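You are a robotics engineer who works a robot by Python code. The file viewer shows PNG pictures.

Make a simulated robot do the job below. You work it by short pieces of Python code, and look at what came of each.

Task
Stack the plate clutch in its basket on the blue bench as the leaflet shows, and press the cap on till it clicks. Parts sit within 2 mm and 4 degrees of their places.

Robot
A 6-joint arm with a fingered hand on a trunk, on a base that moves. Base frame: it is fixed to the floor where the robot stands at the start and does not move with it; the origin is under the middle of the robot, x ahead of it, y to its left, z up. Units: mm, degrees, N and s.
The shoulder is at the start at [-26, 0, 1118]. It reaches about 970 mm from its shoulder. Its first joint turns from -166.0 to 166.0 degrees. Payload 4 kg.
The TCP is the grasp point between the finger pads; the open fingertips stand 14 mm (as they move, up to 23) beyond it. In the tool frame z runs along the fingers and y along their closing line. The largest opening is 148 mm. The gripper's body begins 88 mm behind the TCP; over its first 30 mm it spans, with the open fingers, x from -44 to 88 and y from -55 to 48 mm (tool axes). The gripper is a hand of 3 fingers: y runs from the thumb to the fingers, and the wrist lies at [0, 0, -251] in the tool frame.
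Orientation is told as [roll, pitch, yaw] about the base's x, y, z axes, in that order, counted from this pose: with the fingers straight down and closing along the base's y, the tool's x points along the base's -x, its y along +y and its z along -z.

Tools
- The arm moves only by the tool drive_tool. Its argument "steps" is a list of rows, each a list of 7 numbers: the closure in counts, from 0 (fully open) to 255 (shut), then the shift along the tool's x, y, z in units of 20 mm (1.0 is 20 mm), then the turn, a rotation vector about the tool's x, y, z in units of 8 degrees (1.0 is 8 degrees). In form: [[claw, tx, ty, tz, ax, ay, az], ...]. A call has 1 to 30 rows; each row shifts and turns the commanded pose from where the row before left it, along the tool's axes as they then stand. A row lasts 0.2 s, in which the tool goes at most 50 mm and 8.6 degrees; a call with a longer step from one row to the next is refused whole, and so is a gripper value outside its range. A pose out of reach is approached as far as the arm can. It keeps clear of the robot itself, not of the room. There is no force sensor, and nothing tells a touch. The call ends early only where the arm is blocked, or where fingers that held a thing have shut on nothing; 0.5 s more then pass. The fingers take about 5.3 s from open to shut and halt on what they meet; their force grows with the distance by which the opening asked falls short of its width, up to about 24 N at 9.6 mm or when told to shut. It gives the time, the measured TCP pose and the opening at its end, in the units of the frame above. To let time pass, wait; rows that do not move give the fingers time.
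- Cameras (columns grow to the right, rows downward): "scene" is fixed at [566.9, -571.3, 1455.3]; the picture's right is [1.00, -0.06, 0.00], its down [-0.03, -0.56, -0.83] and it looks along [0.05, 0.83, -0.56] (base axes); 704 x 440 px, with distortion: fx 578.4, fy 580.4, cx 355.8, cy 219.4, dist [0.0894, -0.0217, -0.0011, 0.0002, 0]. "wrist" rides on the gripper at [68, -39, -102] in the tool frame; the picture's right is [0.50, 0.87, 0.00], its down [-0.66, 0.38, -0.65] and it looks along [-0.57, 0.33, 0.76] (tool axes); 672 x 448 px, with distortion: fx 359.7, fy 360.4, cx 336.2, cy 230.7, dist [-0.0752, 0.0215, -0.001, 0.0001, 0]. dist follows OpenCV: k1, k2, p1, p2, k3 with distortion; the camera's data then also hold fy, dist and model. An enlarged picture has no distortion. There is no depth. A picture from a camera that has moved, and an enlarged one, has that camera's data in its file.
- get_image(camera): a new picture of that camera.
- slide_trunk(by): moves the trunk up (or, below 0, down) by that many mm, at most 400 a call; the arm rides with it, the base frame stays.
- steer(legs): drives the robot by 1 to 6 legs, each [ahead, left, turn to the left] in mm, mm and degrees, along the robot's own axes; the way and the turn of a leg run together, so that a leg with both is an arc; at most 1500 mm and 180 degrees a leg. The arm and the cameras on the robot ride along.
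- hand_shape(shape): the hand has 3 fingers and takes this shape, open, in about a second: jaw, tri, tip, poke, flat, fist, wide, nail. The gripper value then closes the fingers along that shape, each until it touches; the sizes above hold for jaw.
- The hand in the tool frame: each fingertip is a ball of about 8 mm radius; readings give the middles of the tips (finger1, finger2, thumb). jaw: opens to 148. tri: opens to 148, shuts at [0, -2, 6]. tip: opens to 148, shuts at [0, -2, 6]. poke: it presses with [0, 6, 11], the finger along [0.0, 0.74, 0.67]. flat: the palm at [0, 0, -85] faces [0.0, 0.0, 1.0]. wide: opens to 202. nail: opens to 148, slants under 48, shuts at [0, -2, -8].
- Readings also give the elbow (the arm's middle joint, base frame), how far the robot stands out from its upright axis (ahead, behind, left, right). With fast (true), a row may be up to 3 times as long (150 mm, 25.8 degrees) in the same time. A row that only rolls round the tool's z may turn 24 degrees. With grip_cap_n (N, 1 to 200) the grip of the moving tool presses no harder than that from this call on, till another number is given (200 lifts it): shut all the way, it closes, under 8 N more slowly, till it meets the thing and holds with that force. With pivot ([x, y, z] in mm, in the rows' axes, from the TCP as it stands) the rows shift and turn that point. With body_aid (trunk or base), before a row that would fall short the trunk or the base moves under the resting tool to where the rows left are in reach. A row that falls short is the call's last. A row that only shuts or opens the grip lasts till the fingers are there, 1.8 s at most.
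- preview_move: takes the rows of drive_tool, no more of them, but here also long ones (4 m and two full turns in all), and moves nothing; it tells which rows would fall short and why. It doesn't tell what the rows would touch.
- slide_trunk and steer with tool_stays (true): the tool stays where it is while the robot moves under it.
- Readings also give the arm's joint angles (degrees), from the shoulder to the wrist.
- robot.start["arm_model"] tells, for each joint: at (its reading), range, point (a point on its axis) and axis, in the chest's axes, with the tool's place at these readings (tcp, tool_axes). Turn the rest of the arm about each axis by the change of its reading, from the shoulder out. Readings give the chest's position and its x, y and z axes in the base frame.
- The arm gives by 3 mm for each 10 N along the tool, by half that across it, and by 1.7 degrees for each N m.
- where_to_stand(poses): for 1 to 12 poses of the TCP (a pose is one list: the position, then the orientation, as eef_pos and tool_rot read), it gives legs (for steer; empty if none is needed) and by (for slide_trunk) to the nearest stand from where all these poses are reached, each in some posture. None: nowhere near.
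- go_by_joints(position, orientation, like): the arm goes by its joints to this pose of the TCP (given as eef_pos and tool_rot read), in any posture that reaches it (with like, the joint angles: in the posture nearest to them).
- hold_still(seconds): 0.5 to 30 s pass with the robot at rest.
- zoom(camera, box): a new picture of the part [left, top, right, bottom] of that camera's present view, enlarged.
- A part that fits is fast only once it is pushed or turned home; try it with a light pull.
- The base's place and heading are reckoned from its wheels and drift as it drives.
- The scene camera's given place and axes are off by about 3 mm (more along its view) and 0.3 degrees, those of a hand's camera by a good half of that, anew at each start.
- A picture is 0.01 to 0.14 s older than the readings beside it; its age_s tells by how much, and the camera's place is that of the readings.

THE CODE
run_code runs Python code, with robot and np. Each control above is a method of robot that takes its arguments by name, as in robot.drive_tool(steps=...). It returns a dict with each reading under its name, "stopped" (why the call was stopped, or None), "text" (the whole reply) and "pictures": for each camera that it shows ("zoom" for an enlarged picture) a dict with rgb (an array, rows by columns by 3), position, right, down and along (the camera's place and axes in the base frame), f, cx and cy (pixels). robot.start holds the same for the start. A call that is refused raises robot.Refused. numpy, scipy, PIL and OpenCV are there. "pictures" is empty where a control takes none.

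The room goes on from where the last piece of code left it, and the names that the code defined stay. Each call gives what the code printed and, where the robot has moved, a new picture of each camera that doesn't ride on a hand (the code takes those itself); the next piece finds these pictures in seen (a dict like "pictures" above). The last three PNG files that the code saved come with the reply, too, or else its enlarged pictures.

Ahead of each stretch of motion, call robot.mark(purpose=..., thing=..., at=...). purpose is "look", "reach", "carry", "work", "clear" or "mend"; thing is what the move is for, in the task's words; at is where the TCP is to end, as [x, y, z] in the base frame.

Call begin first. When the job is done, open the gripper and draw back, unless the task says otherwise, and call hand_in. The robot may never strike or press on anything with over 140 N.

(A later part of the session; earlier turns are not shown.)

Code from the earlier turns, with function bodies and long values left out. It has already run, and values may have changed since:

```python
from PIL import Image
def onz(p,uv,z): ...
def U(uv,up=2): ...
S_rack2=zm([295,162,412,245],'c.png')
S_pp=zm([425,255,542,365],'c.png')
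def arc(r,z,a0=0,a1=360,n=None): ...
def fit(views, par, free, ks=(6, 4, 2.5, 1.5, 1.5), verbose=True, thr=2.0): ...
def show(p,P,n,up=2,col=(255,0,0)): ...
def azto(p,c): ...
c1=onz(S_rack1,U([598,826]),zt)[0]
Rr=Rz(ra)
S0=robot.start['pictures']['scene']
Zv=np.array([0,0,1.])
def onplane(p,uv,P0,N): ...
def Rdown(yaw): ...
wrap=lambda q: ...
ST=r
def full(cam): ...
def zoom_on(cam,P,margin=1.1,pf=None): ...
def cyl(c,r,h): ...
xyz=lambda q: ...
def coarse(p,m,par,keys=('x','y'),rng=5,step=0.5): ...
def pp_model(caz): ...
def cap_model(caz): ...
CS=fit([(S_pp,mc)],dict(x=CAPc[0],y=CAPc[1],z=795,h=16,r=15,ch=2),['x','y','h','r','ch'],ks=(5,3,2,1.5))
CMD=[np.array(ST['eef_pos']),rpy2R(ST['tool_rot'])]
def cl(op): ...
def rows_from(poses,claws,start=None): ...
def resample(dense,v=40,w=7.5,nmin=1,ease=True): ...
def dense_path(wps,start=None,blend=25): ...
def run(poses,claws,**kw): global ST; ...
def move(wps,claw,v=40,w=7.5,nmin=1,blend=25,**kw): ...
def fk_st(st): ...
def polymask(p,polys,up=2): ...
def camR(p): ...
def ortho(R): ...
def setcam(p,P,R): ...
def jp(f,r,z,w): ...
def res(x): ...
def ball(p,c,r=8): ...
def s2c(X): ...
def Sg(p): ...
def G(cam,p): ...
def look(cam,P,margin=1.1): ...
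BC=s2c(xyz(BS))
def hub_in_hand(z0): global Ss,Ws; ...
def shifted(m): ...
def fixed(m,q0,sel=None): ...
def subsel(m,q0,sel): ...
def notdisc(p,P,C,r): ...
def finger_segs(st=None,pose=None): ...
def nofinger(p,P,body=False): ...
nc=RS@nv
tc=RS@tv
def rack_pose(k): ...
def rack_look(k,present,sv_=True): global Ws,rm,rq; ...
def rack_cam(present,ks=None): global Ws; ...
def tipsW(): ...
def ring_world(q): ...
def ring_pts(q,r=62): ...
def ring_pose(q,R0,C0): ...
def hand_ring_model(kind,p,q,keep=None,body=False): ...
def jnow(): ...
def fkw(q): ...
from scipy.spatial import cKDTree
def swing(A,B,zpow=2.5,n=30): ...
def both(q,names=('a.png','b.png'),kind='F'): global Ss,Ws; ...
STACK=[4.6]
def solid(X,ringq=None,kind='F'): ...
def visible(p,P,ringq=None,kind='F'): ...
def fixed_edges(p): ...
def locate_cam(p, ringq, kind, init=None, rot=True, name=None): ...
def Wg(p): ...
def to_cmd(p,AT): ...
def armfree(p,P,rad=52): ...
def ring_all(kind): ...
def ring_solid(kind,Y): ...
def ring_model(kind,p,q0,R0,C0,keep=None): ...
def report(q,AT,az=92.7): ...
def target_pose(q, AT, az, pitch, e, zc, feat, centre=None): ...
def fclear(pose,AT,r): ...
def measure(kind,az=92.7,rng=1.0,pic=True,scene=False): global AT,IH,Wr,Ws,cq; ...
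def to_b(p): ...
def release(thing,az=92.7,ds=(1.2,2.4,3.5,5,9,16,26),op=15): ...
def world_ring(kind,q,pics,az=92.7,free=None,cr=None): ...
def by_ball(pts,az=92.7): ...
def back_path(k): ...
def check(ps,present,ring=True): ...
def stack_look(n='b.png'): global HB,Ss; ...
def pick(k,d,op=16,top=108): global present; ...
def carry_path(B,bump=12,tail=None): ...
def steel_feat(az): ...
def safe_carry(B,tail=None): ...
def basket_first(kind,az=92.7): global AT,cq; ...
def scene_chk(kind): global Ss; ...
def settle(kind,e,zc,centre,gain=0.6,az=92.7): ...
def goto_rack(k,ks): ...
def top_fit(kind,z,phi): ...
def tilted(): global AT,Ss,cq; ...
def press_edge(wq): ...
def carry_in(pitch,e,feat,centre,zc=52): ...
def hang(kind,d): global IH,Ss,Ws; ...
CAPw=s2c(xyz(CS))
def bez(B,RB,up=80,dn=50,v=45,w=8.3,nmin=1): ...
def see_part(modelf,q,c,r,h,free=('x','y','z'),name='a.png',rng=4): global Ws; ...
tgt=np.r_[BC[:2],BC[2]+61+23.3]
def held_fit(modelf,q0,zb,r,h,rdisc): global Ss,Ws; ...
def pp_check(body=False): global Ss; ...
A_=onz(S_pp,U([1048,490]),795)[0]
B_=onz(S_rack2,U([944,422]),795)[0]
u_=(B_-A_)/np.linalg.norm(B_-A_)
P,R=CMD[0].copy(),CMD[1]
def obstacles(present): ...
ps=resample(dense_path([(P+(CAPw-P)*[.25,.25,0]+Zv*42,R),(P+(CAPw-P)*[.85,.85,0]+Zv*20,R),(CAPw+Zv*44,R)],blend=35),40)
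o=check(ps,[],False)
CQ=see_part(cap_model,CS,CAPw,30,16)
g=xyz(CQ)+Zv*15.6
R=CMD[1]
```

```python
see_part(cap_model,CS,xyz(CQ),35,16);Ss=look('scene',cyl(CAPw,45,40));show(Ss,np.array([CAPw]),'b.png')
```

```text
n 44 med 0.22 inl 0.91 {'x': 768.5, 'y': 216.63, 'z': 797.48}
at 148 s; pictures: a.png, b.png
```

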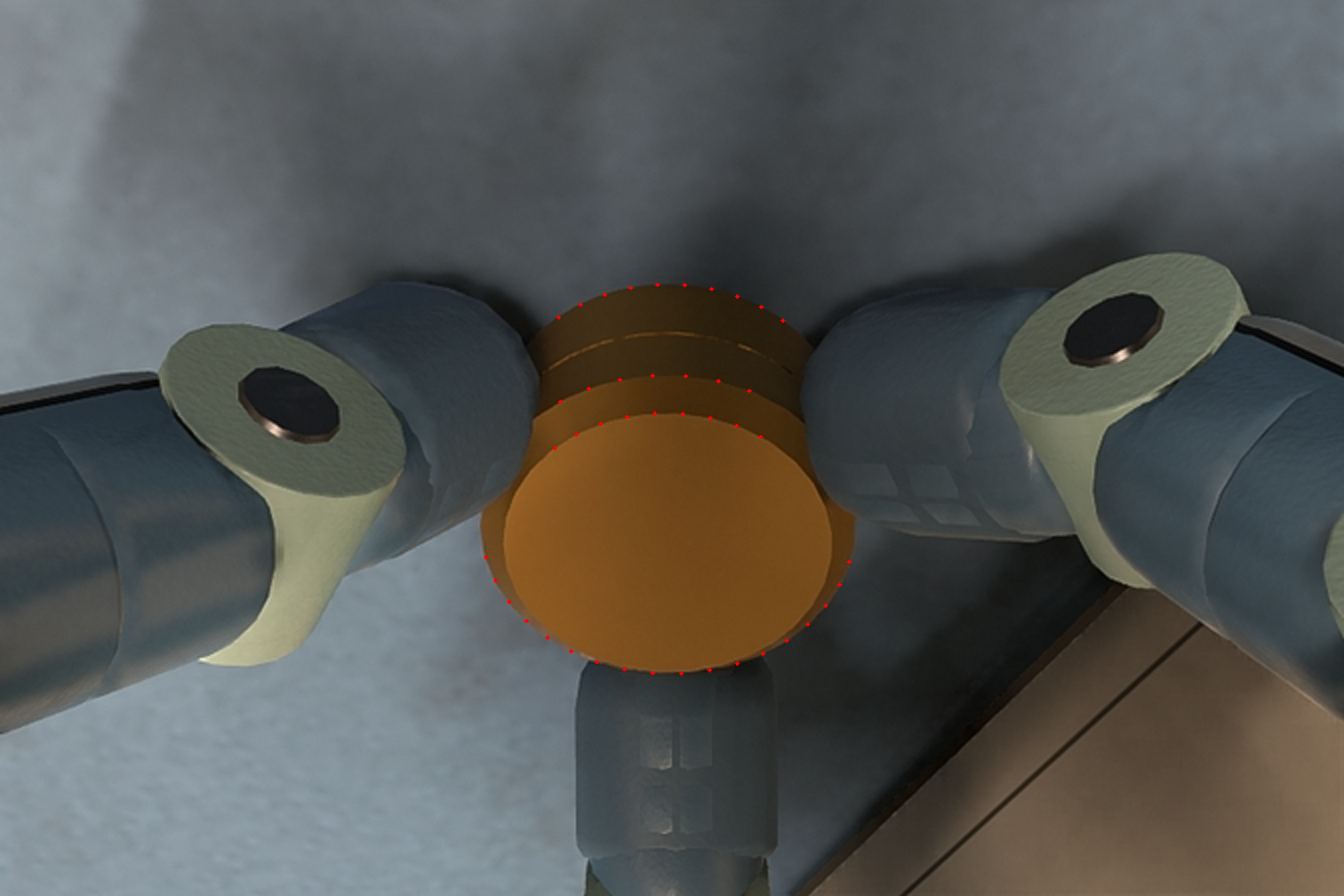

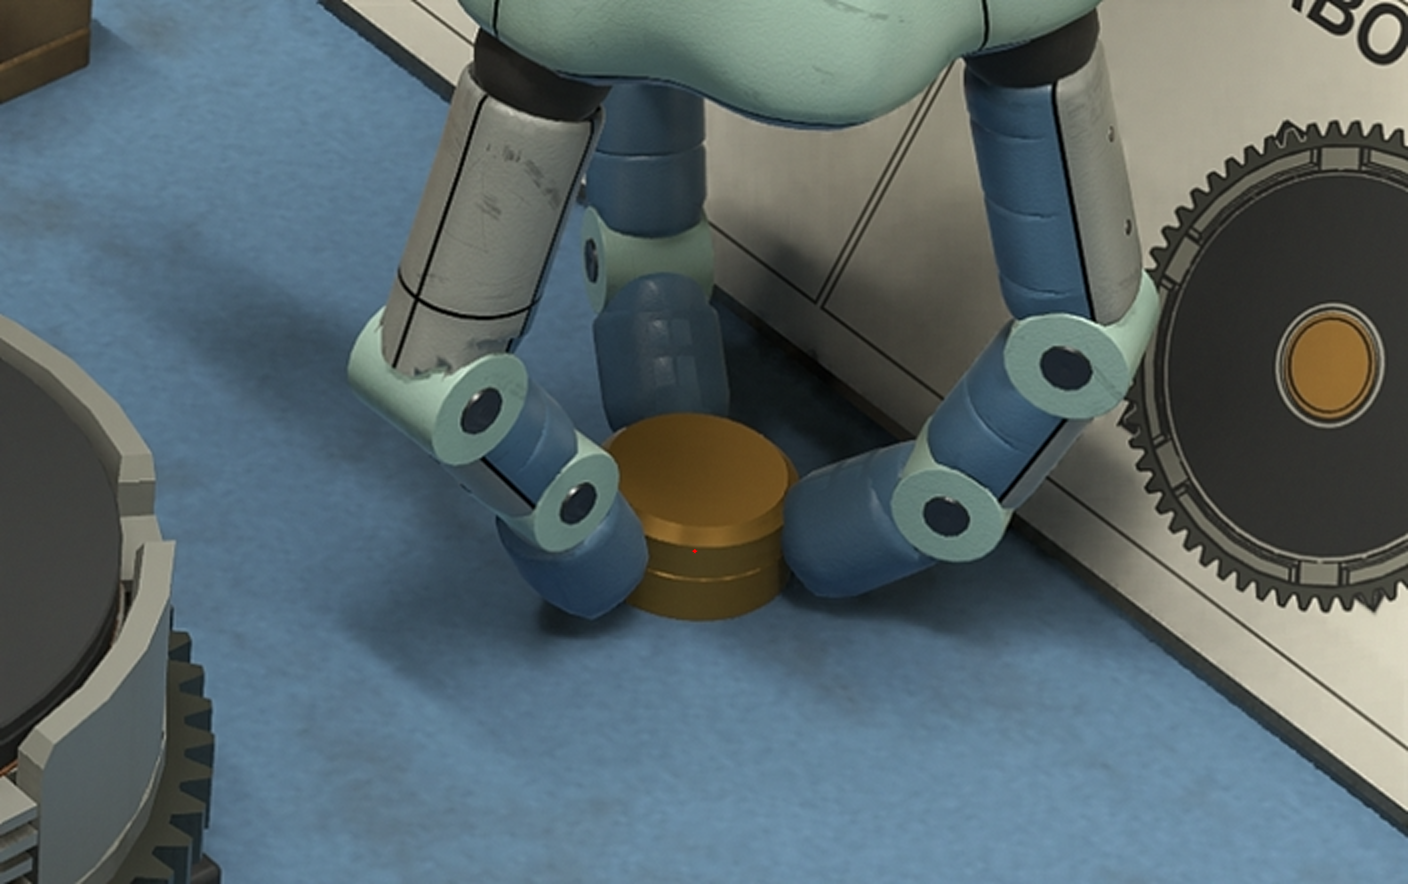

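```python
robot.mark(purpose='carry',thing='cap',at=[623,161,887])
tgt=np.r_[BC[:2]+[0.9,-0.2],BC[2]+59+15.6]
s0=(g+Zv*5,R)
run([s0]+resample(dense_path([(g+Zv*28-nc*3,R),(g+(tgt-g)*[.45,.45,0]+Zv*98,R),(tgt,R)],start=s0,blend=35),30),255)
STACK[0]=28
q=held_fit(cap_model,CS,BC[2]+60,30,16,17)
```

```text
t 150.4 rows 10 pos [624.1 159.1 903. ] err [-0.22 -1.54 -0.  ] [ 0.08 -0.31 -0.1 ] open 33.3 [[17.1, 10.2, 4.3], [-16.7, 9.4, 4.0], [0.5, -21.3, 3.7]] q [1.8, 31.0, 0.0, 99.0, 0.2, 41.8, -9.6] trunk [-268.0, 49.0]
n 141 med 0.41 inl 0.79 {'dx': -0.23, 'dy': -0.57, 'dz': 0.63}
n 222 med 0.26 inl 0.85 {'x': 622.52, 'y': 160.09, 'z': 887.91, 'rx': 0.24, 'ry': -0.11, 'dx': -0.23, 'dy': -0.57, 'dz': 0.6}
offset [-0.89 -0.75 59.51]
at 150 s; pictures: scene, a.png, b.png
```

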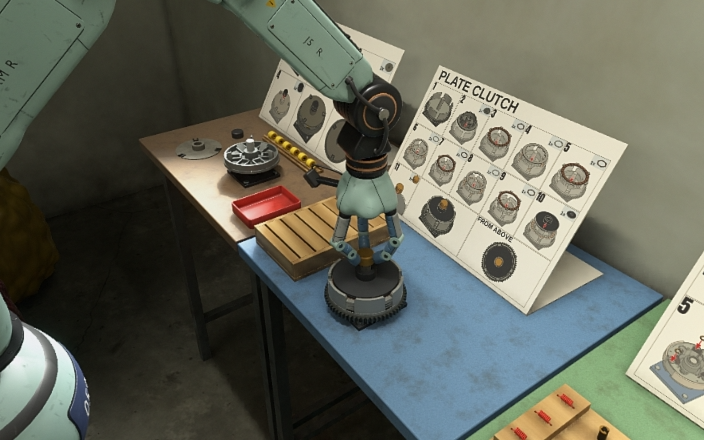

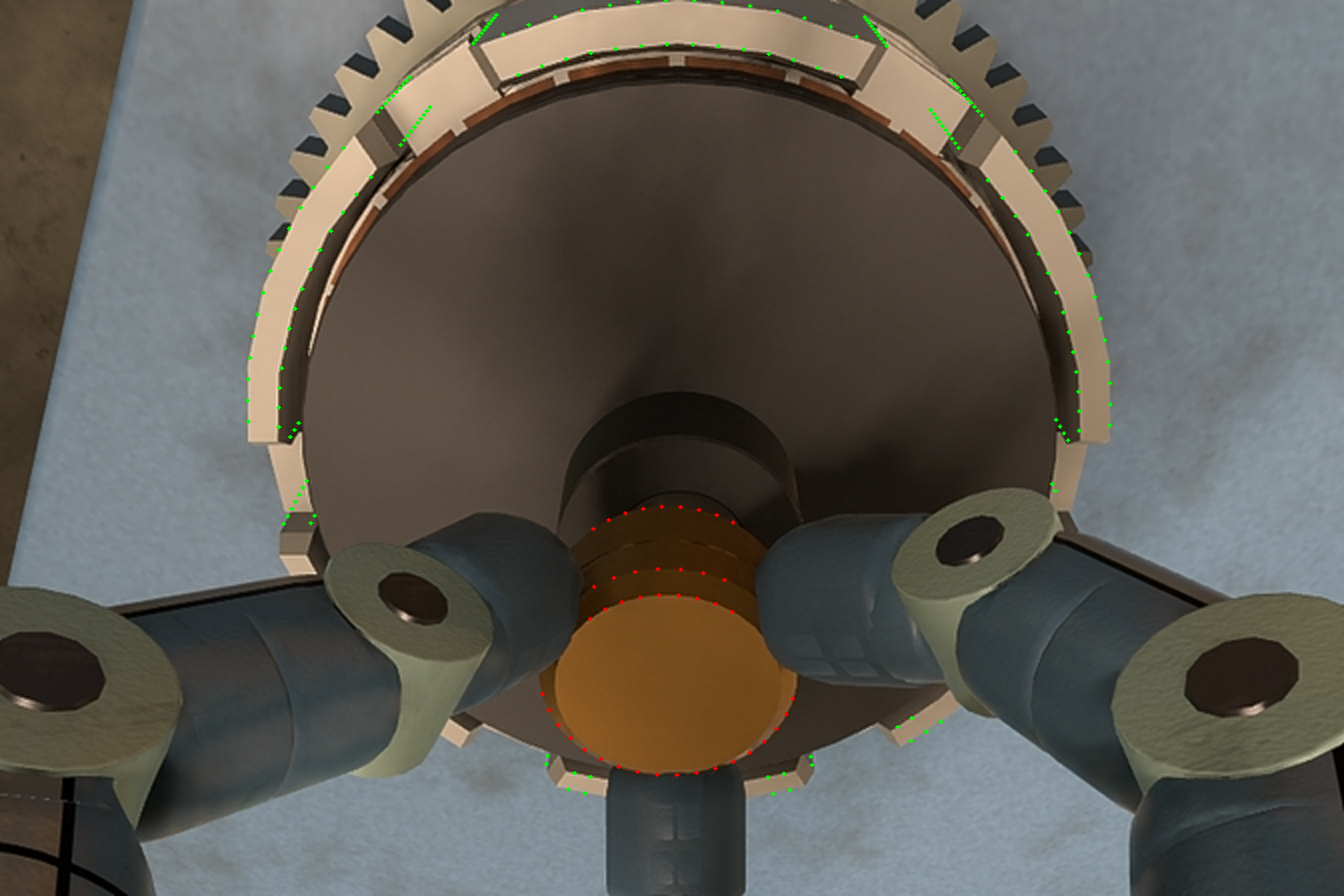

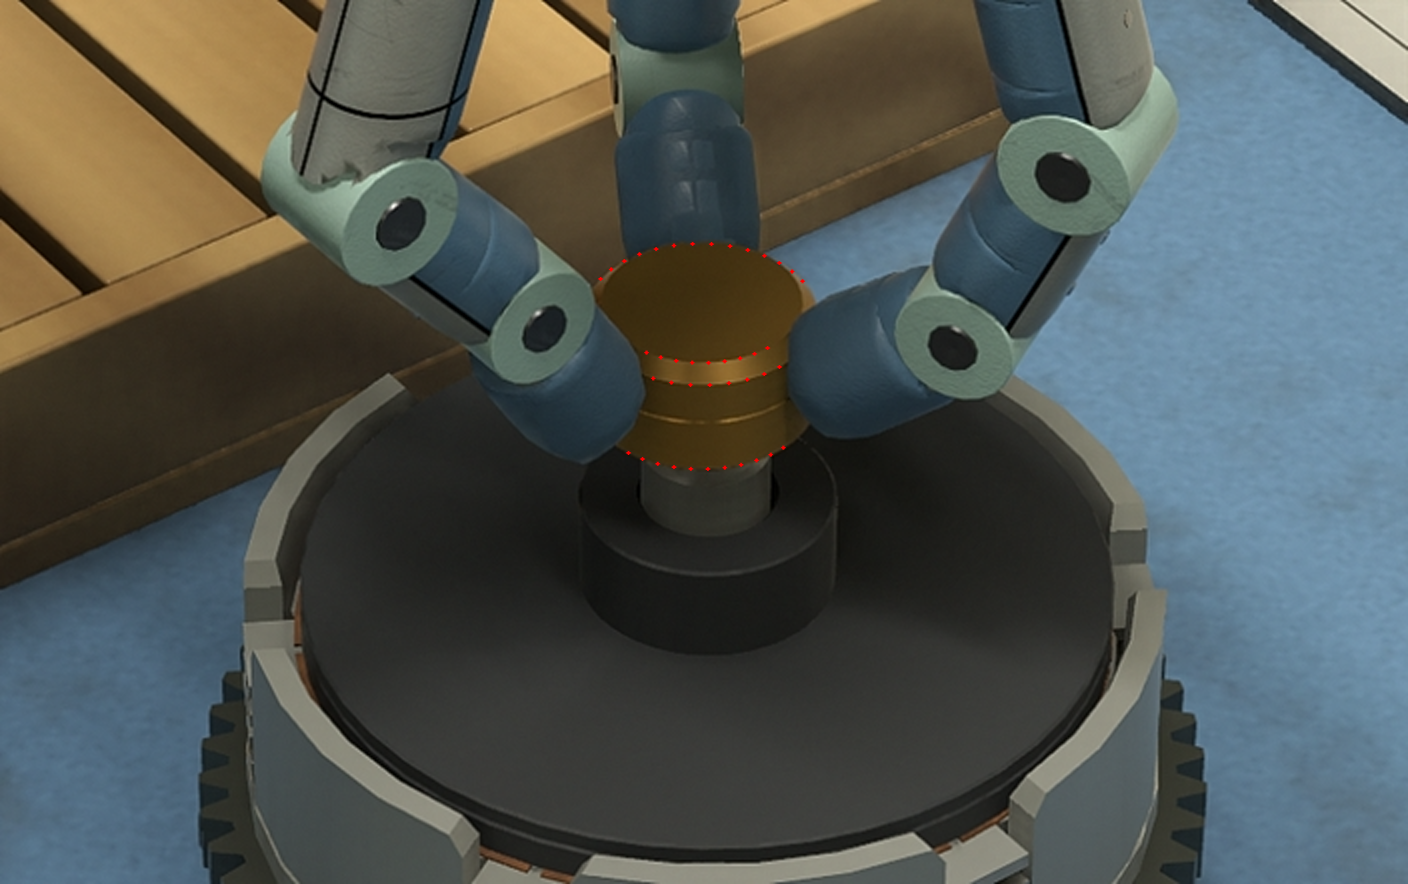

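```python
PC0=CMD[0]+[0.65,0.55,-59.5];R=CMD[1]   # TCP for cap bottom at height 0
robot.mark(purpose='work',thing='cap',at=(PC0+Zv*43).round().tolist())
run([(PC0+Zv*z,R) for z in (56,52,49,46,43,41)],255)
def cap_check(z0=44,n='b.png'):
    global Ss
    Ss=look('scene',cyl(BC+Zv*30,35,45));q=dict(CS,x=BC[0],y=BC[1],z=BC[2]+z0,rx=0,ry=0)
    ms=subsel(cap_model(azto(Ss,BC)),q,lambda P:nofinger(Ss,P))
    q=fit([(Ss,ms)],coarse(Ss,ms,q,('x','z'),6,0.5),['x','z'],ks=(3,2,1.5));print('cap',xyz(q)-BC,'cmd',(CMD[0]-PC0)[2],'fk err',fk_st(ST)[0]-CMD[0]);show(Ss,ms(q)[0],n);return q
q=cap_check()
```

```text
t 151.8 rows 6 pos [624.9 161.  887.7] err [-0.07 -0.19  3.2 ] [ 0.08 -0.31 -0.1 ] open 33.7 [[16.1, 10.0, 3.4], [-16.4, 9.4, 2.7], [0.5, -21.3, 3.7]] q [1.7, 32.7, 0.0, 98.7, 0.2, 40.4, -9.5] trunk [-268.0, 49.0]
n 39 med 0.26 inl 0.79 {'x': 623.66, 'z': 873.61}
cap [ 0.25  0.   45.21] cmd 41.0 fk err [-1.68 -0.52  5.8 ]
at 152 s; pictures: scene, b.png
```

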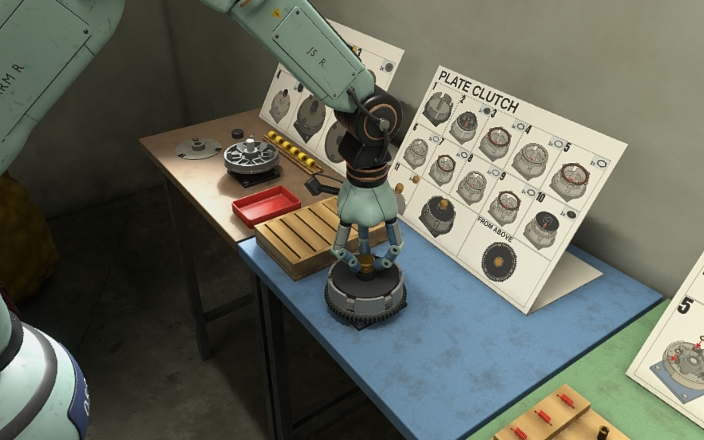

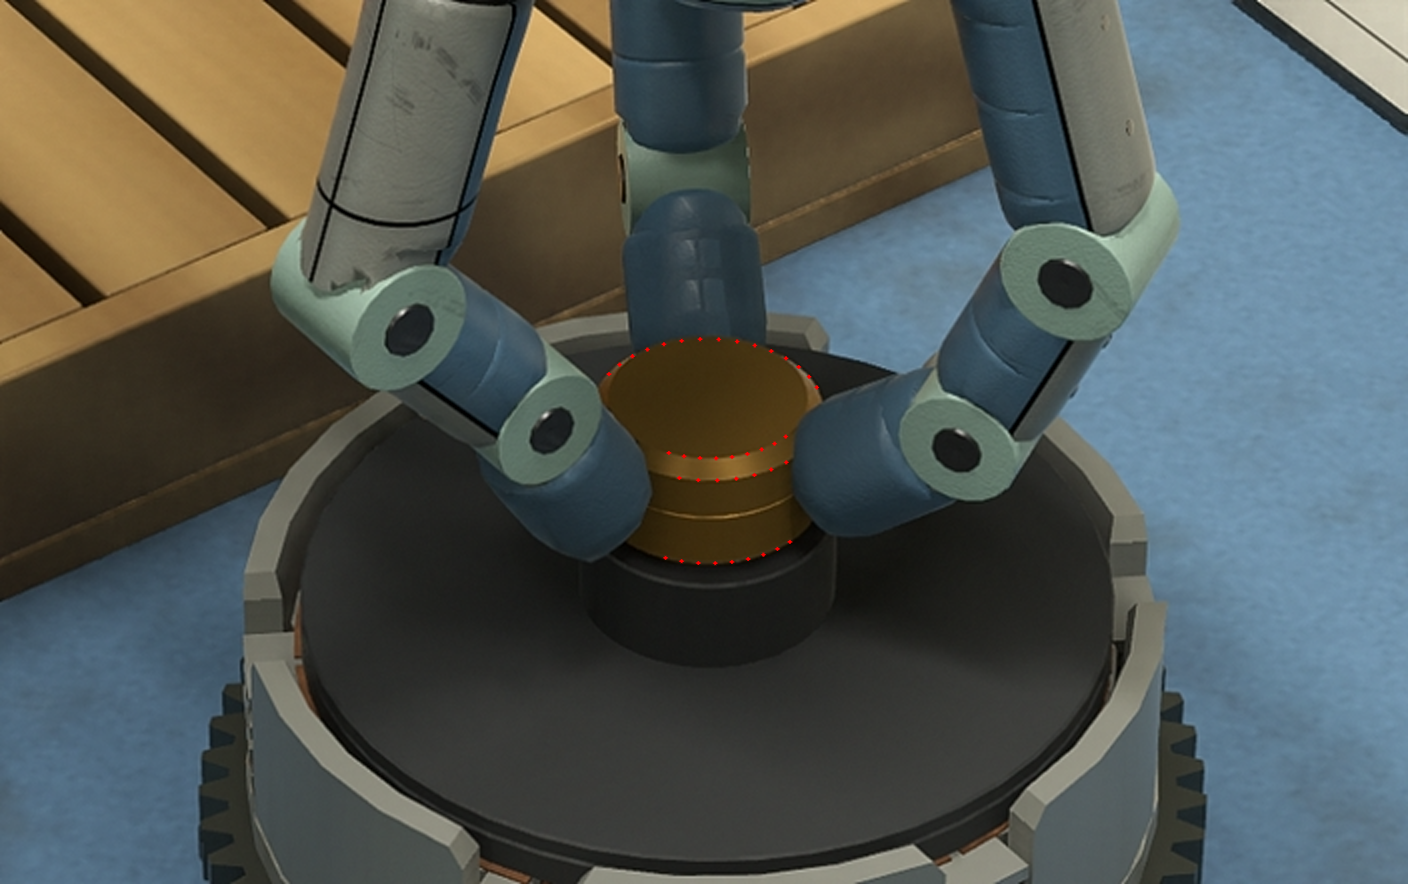

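```python
run([(PC0+Zv*z,R) for z in (39,37.3,36)],255)
q=cap_check()
```

```text
t 152.5 rows 3 pos [623.8 160.6 888.3] err [-1.17 -0.59  8.8 ] [ 0.13 -0.39 -0.1 ] open 33.9 [[16.1, 10.0, 3.4], [-16.4, 9.4, 2.7], [-0.6, -20.8, 3.6]] q [1.7, 32.9, 0.0, 98.7, 0.2, 40.1, -9.5] trunk [-268.0, 49.0]
n 41 med 0.3 inl 0.8 {'x': 623.47, 'z': 872.9}
cap [ 0.06  0.   44.5 ] cmd 36.0 fk err [-1.54 -0.2   9.2 ]
at 153 s; pictures: scene, b.png
```

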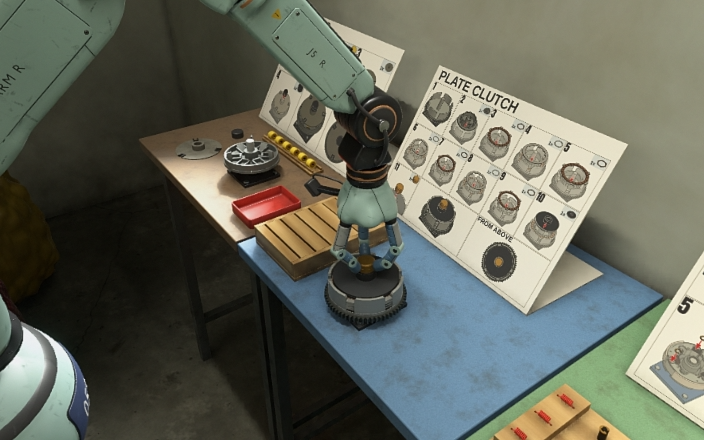

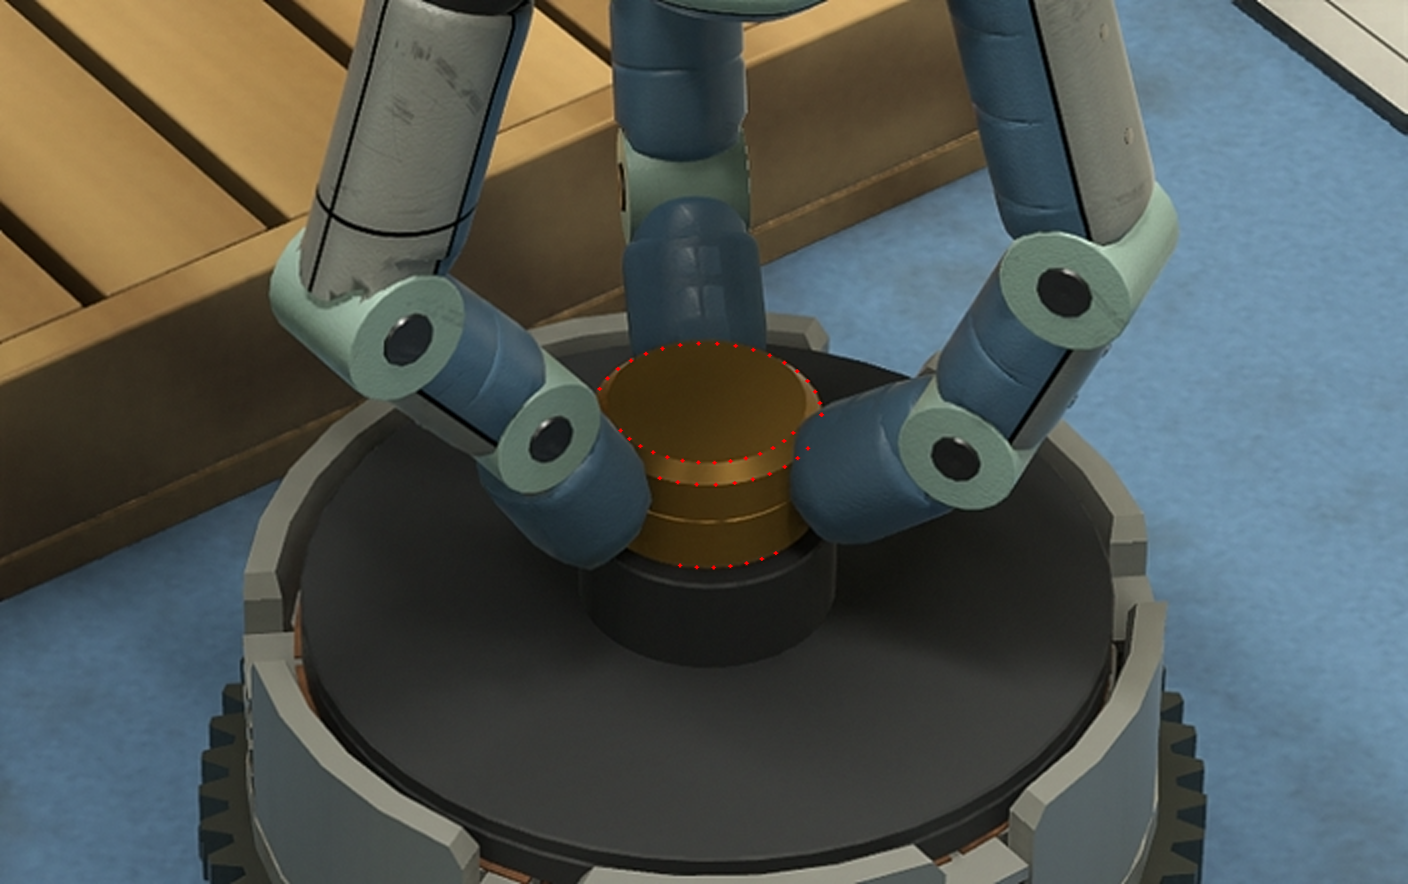

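```python
run([(PC0+Zv*z,R) for z in (33.8,32)],255)
q=cap_check()
```

```text
t 153.2 rows 2 pos [625.  161.9 886. ] err [ 0.03  0.71 10.5 ] [-0.03 -0.5  -0.2 ] open 35.0 [[15.7, 8.6, 2.9], [-16.4, 9.4, 2.7], [-0.6, -20.8, 3.6]] q [1.7, 33.2, 0.0, 98.5, 0.2, 40.0, -9.5] trunk [-268.0, 49.0]
n 43 med 0.25 inl 0.81 {'x': 623.5, 'z': 872.9}
cap [ 0.08  0.   44.5 ] cmd 32.0 fk err [ 0.74 -0.26 10.54]
at 153 s; pictures: scene, b.png
```

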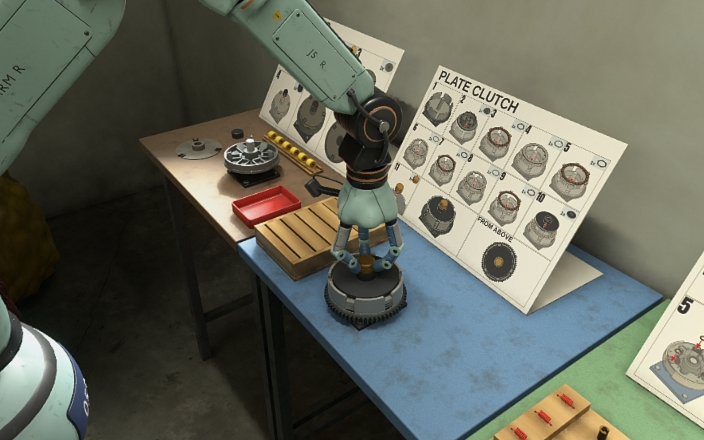

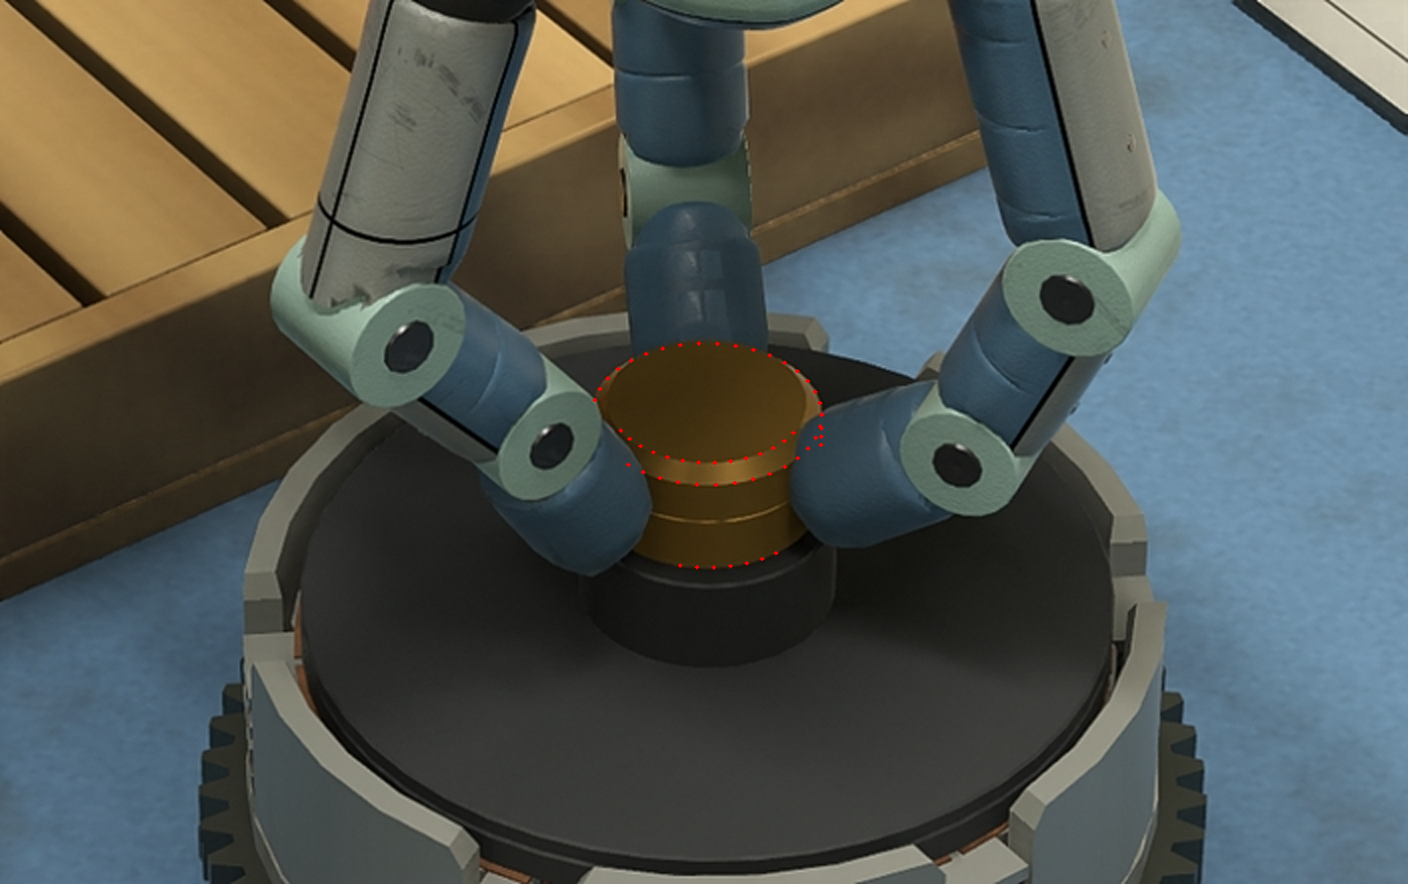

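```python
robot.mark(purpose='work',thing='cap',at=(PC0+Zv*46).round().tolist())
run([(PC0+Zv*z,R) for z in (38,43,45,46.2)],255)
q=cap_check()
```

```text
t 154.2 rows 4 pos [625.3 161.4 887.8] err [ 0.33  0.21 -1.9 ] [-0.03 -0.14 -0.1 ] open 33.3 [[16.5, 10.1, 2.6], [-16.4, 9.4, 2.7], [-0.2, -20.9, 4.2]] q [1.7, 32.7, 0.0, 98.6, 0.2, 40.6, -9.5] trunk [-268.0, 49.0]
n 37 med 0.23 inl 0.81 {'x': 623.53, 'z': 872.91}
cap [ 0.12  0.   44.51] cmd 46.200000000000045 fk err [-0.49 -0.2  -0.57]
at 154 s; pictures: scene, b.png
```

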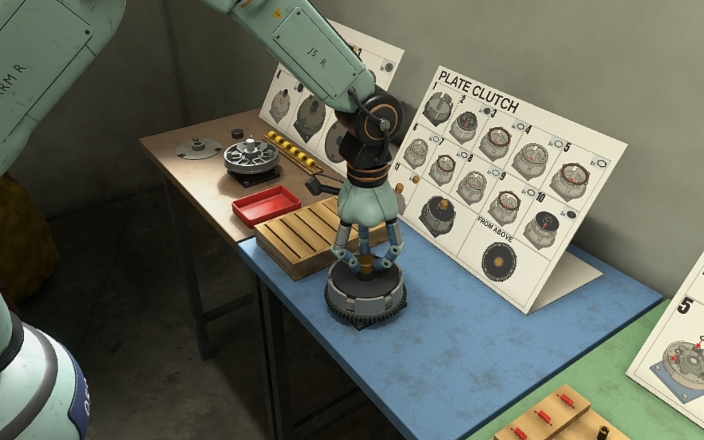

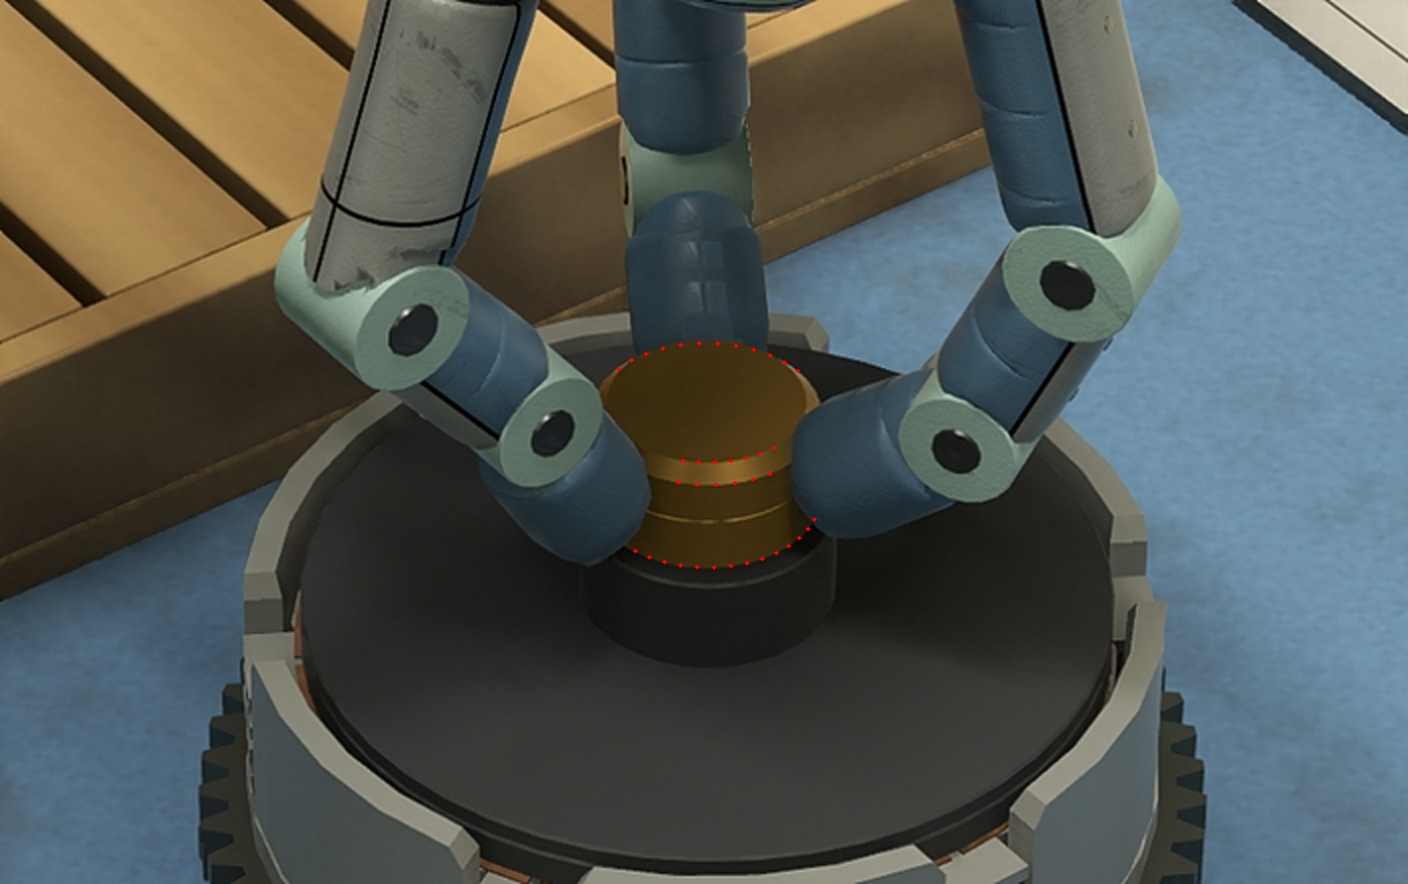

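```python
P=PC0+Zv*45;E=P+Zv*130-nc*60
robot.mark(purpose='clear',thing='cap',at=E.round().tolist())
ps=[(P,R)]*3+resample(dense_path([(P+Zv*45,R),(E,R)],start=(P,R)),30)
run(ps,cl(70))
q=cap_check(n='a.png');q2=pp_check()
S9=full('scene');Image.fromarray(np.vstack([S0['rgb'],S9['rgb']])).save('c.png')
```

```text
t 156.6 rows 10 pos [ 574.7  128.3 1019.9] err [ 0.23 -0.48  1.4 ] [ 0.02 -0.22 -0.1 ] open 70.1 [[36.2, 21.3, 5.7], [-37.1, 21.0, 6.1], [0.0, -43.4, 6.2]] q [3.1, 13.2, 0.0, 106.7, 0.4, 51.8, -11.0] trunk [-268.0, 49.0]
n 86 med 0.23 inl 0.88 {'x': 623.46, 'z': 872.87}
cap [ 0.04  0.   44.47] cmd 175.0 fk err [-0.37 -1.12  2.25]
n 78 med 0.18 inl 0.81 {'x': 623.84, 'z': 849.65, 'rx': 0.06, 'ry': 0.08}
[ 0.43  0.   21.25]
at 157 s; pictures: scene, a.png, b.png, c.png
```

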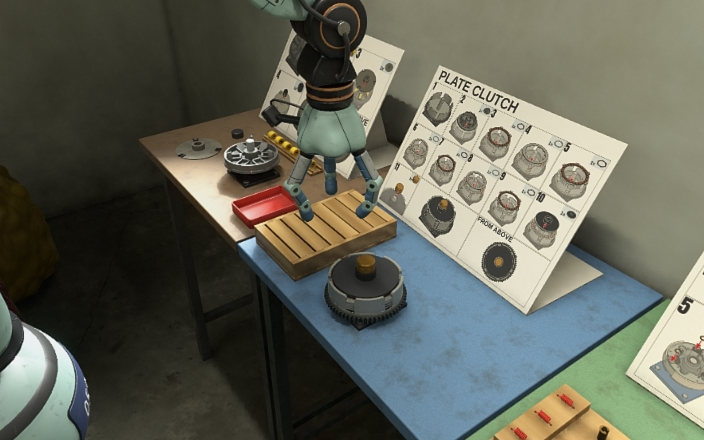

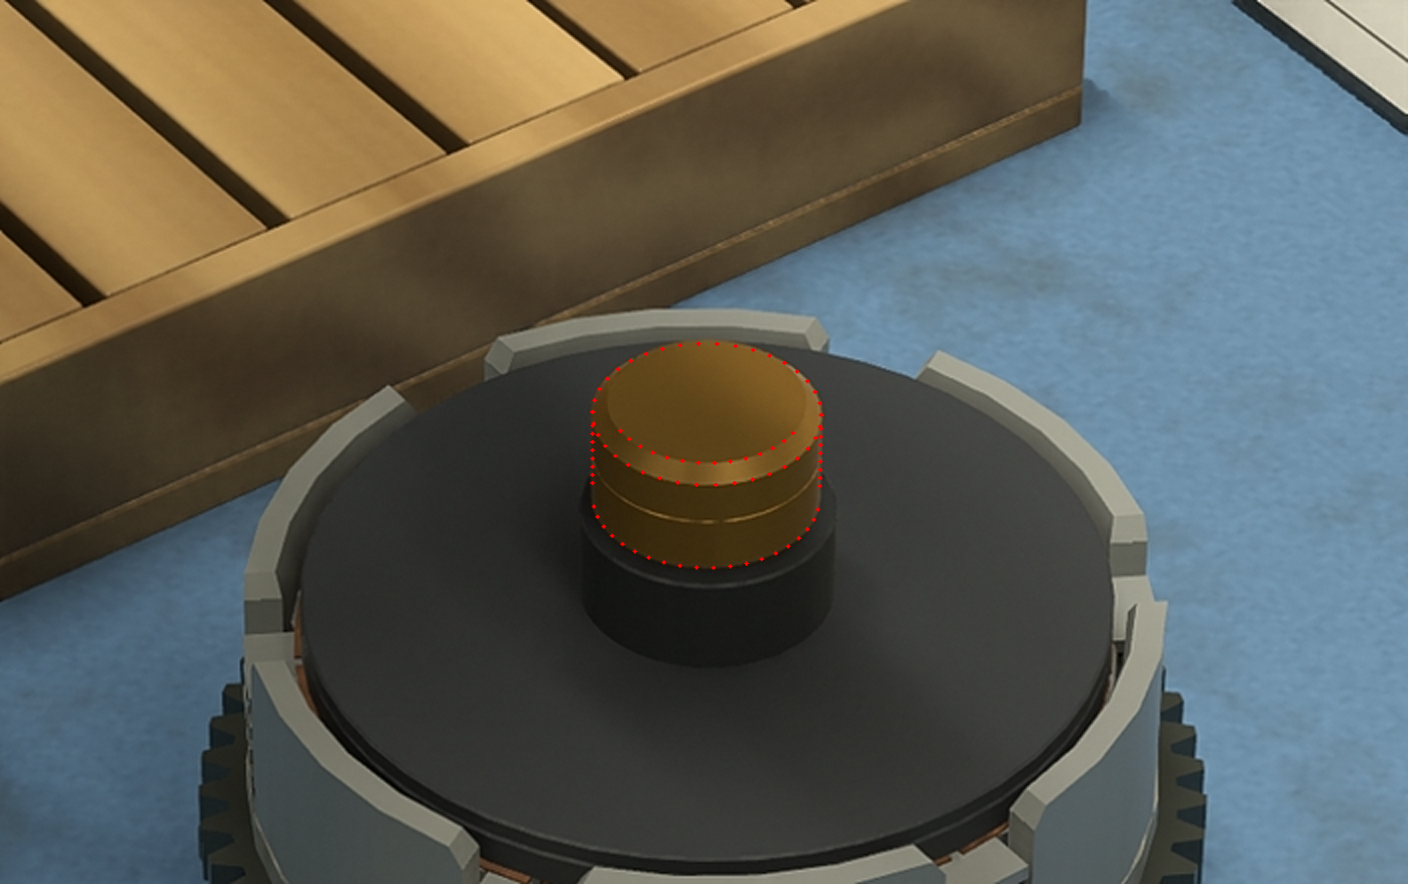

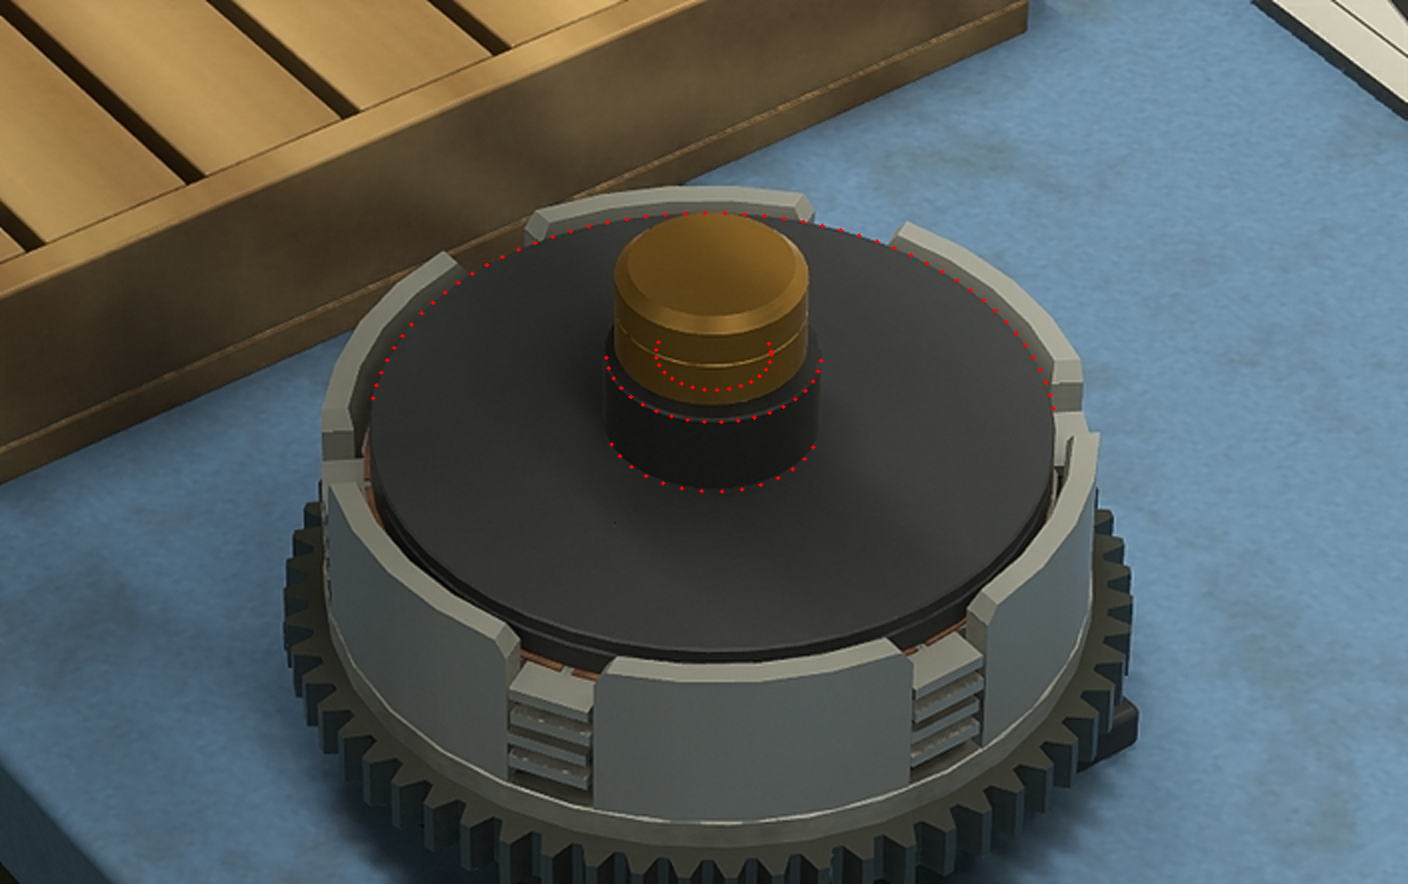

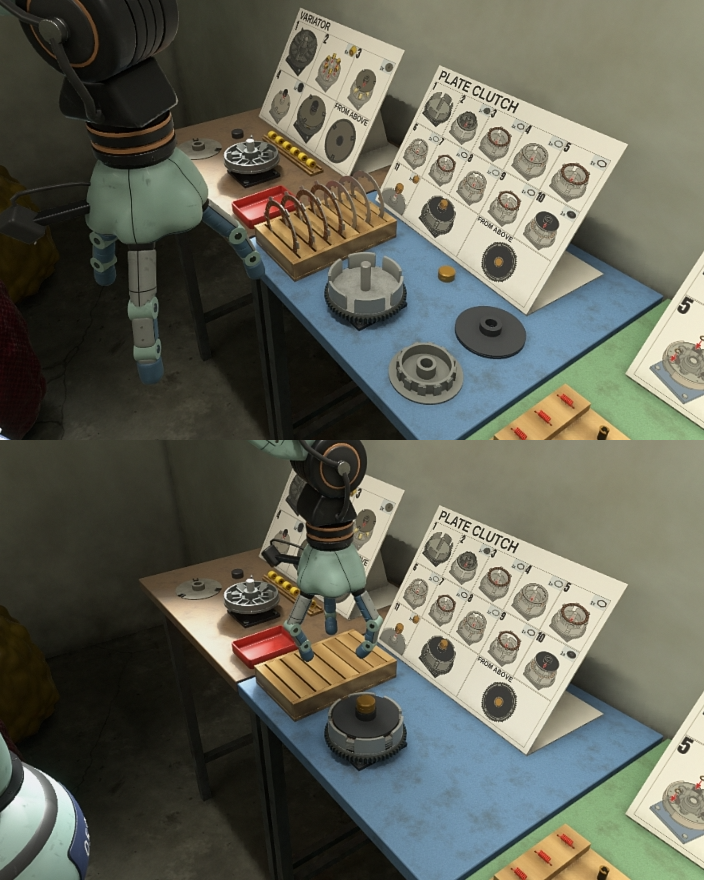

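Request:
hand_in()

```text
Handed in.
```

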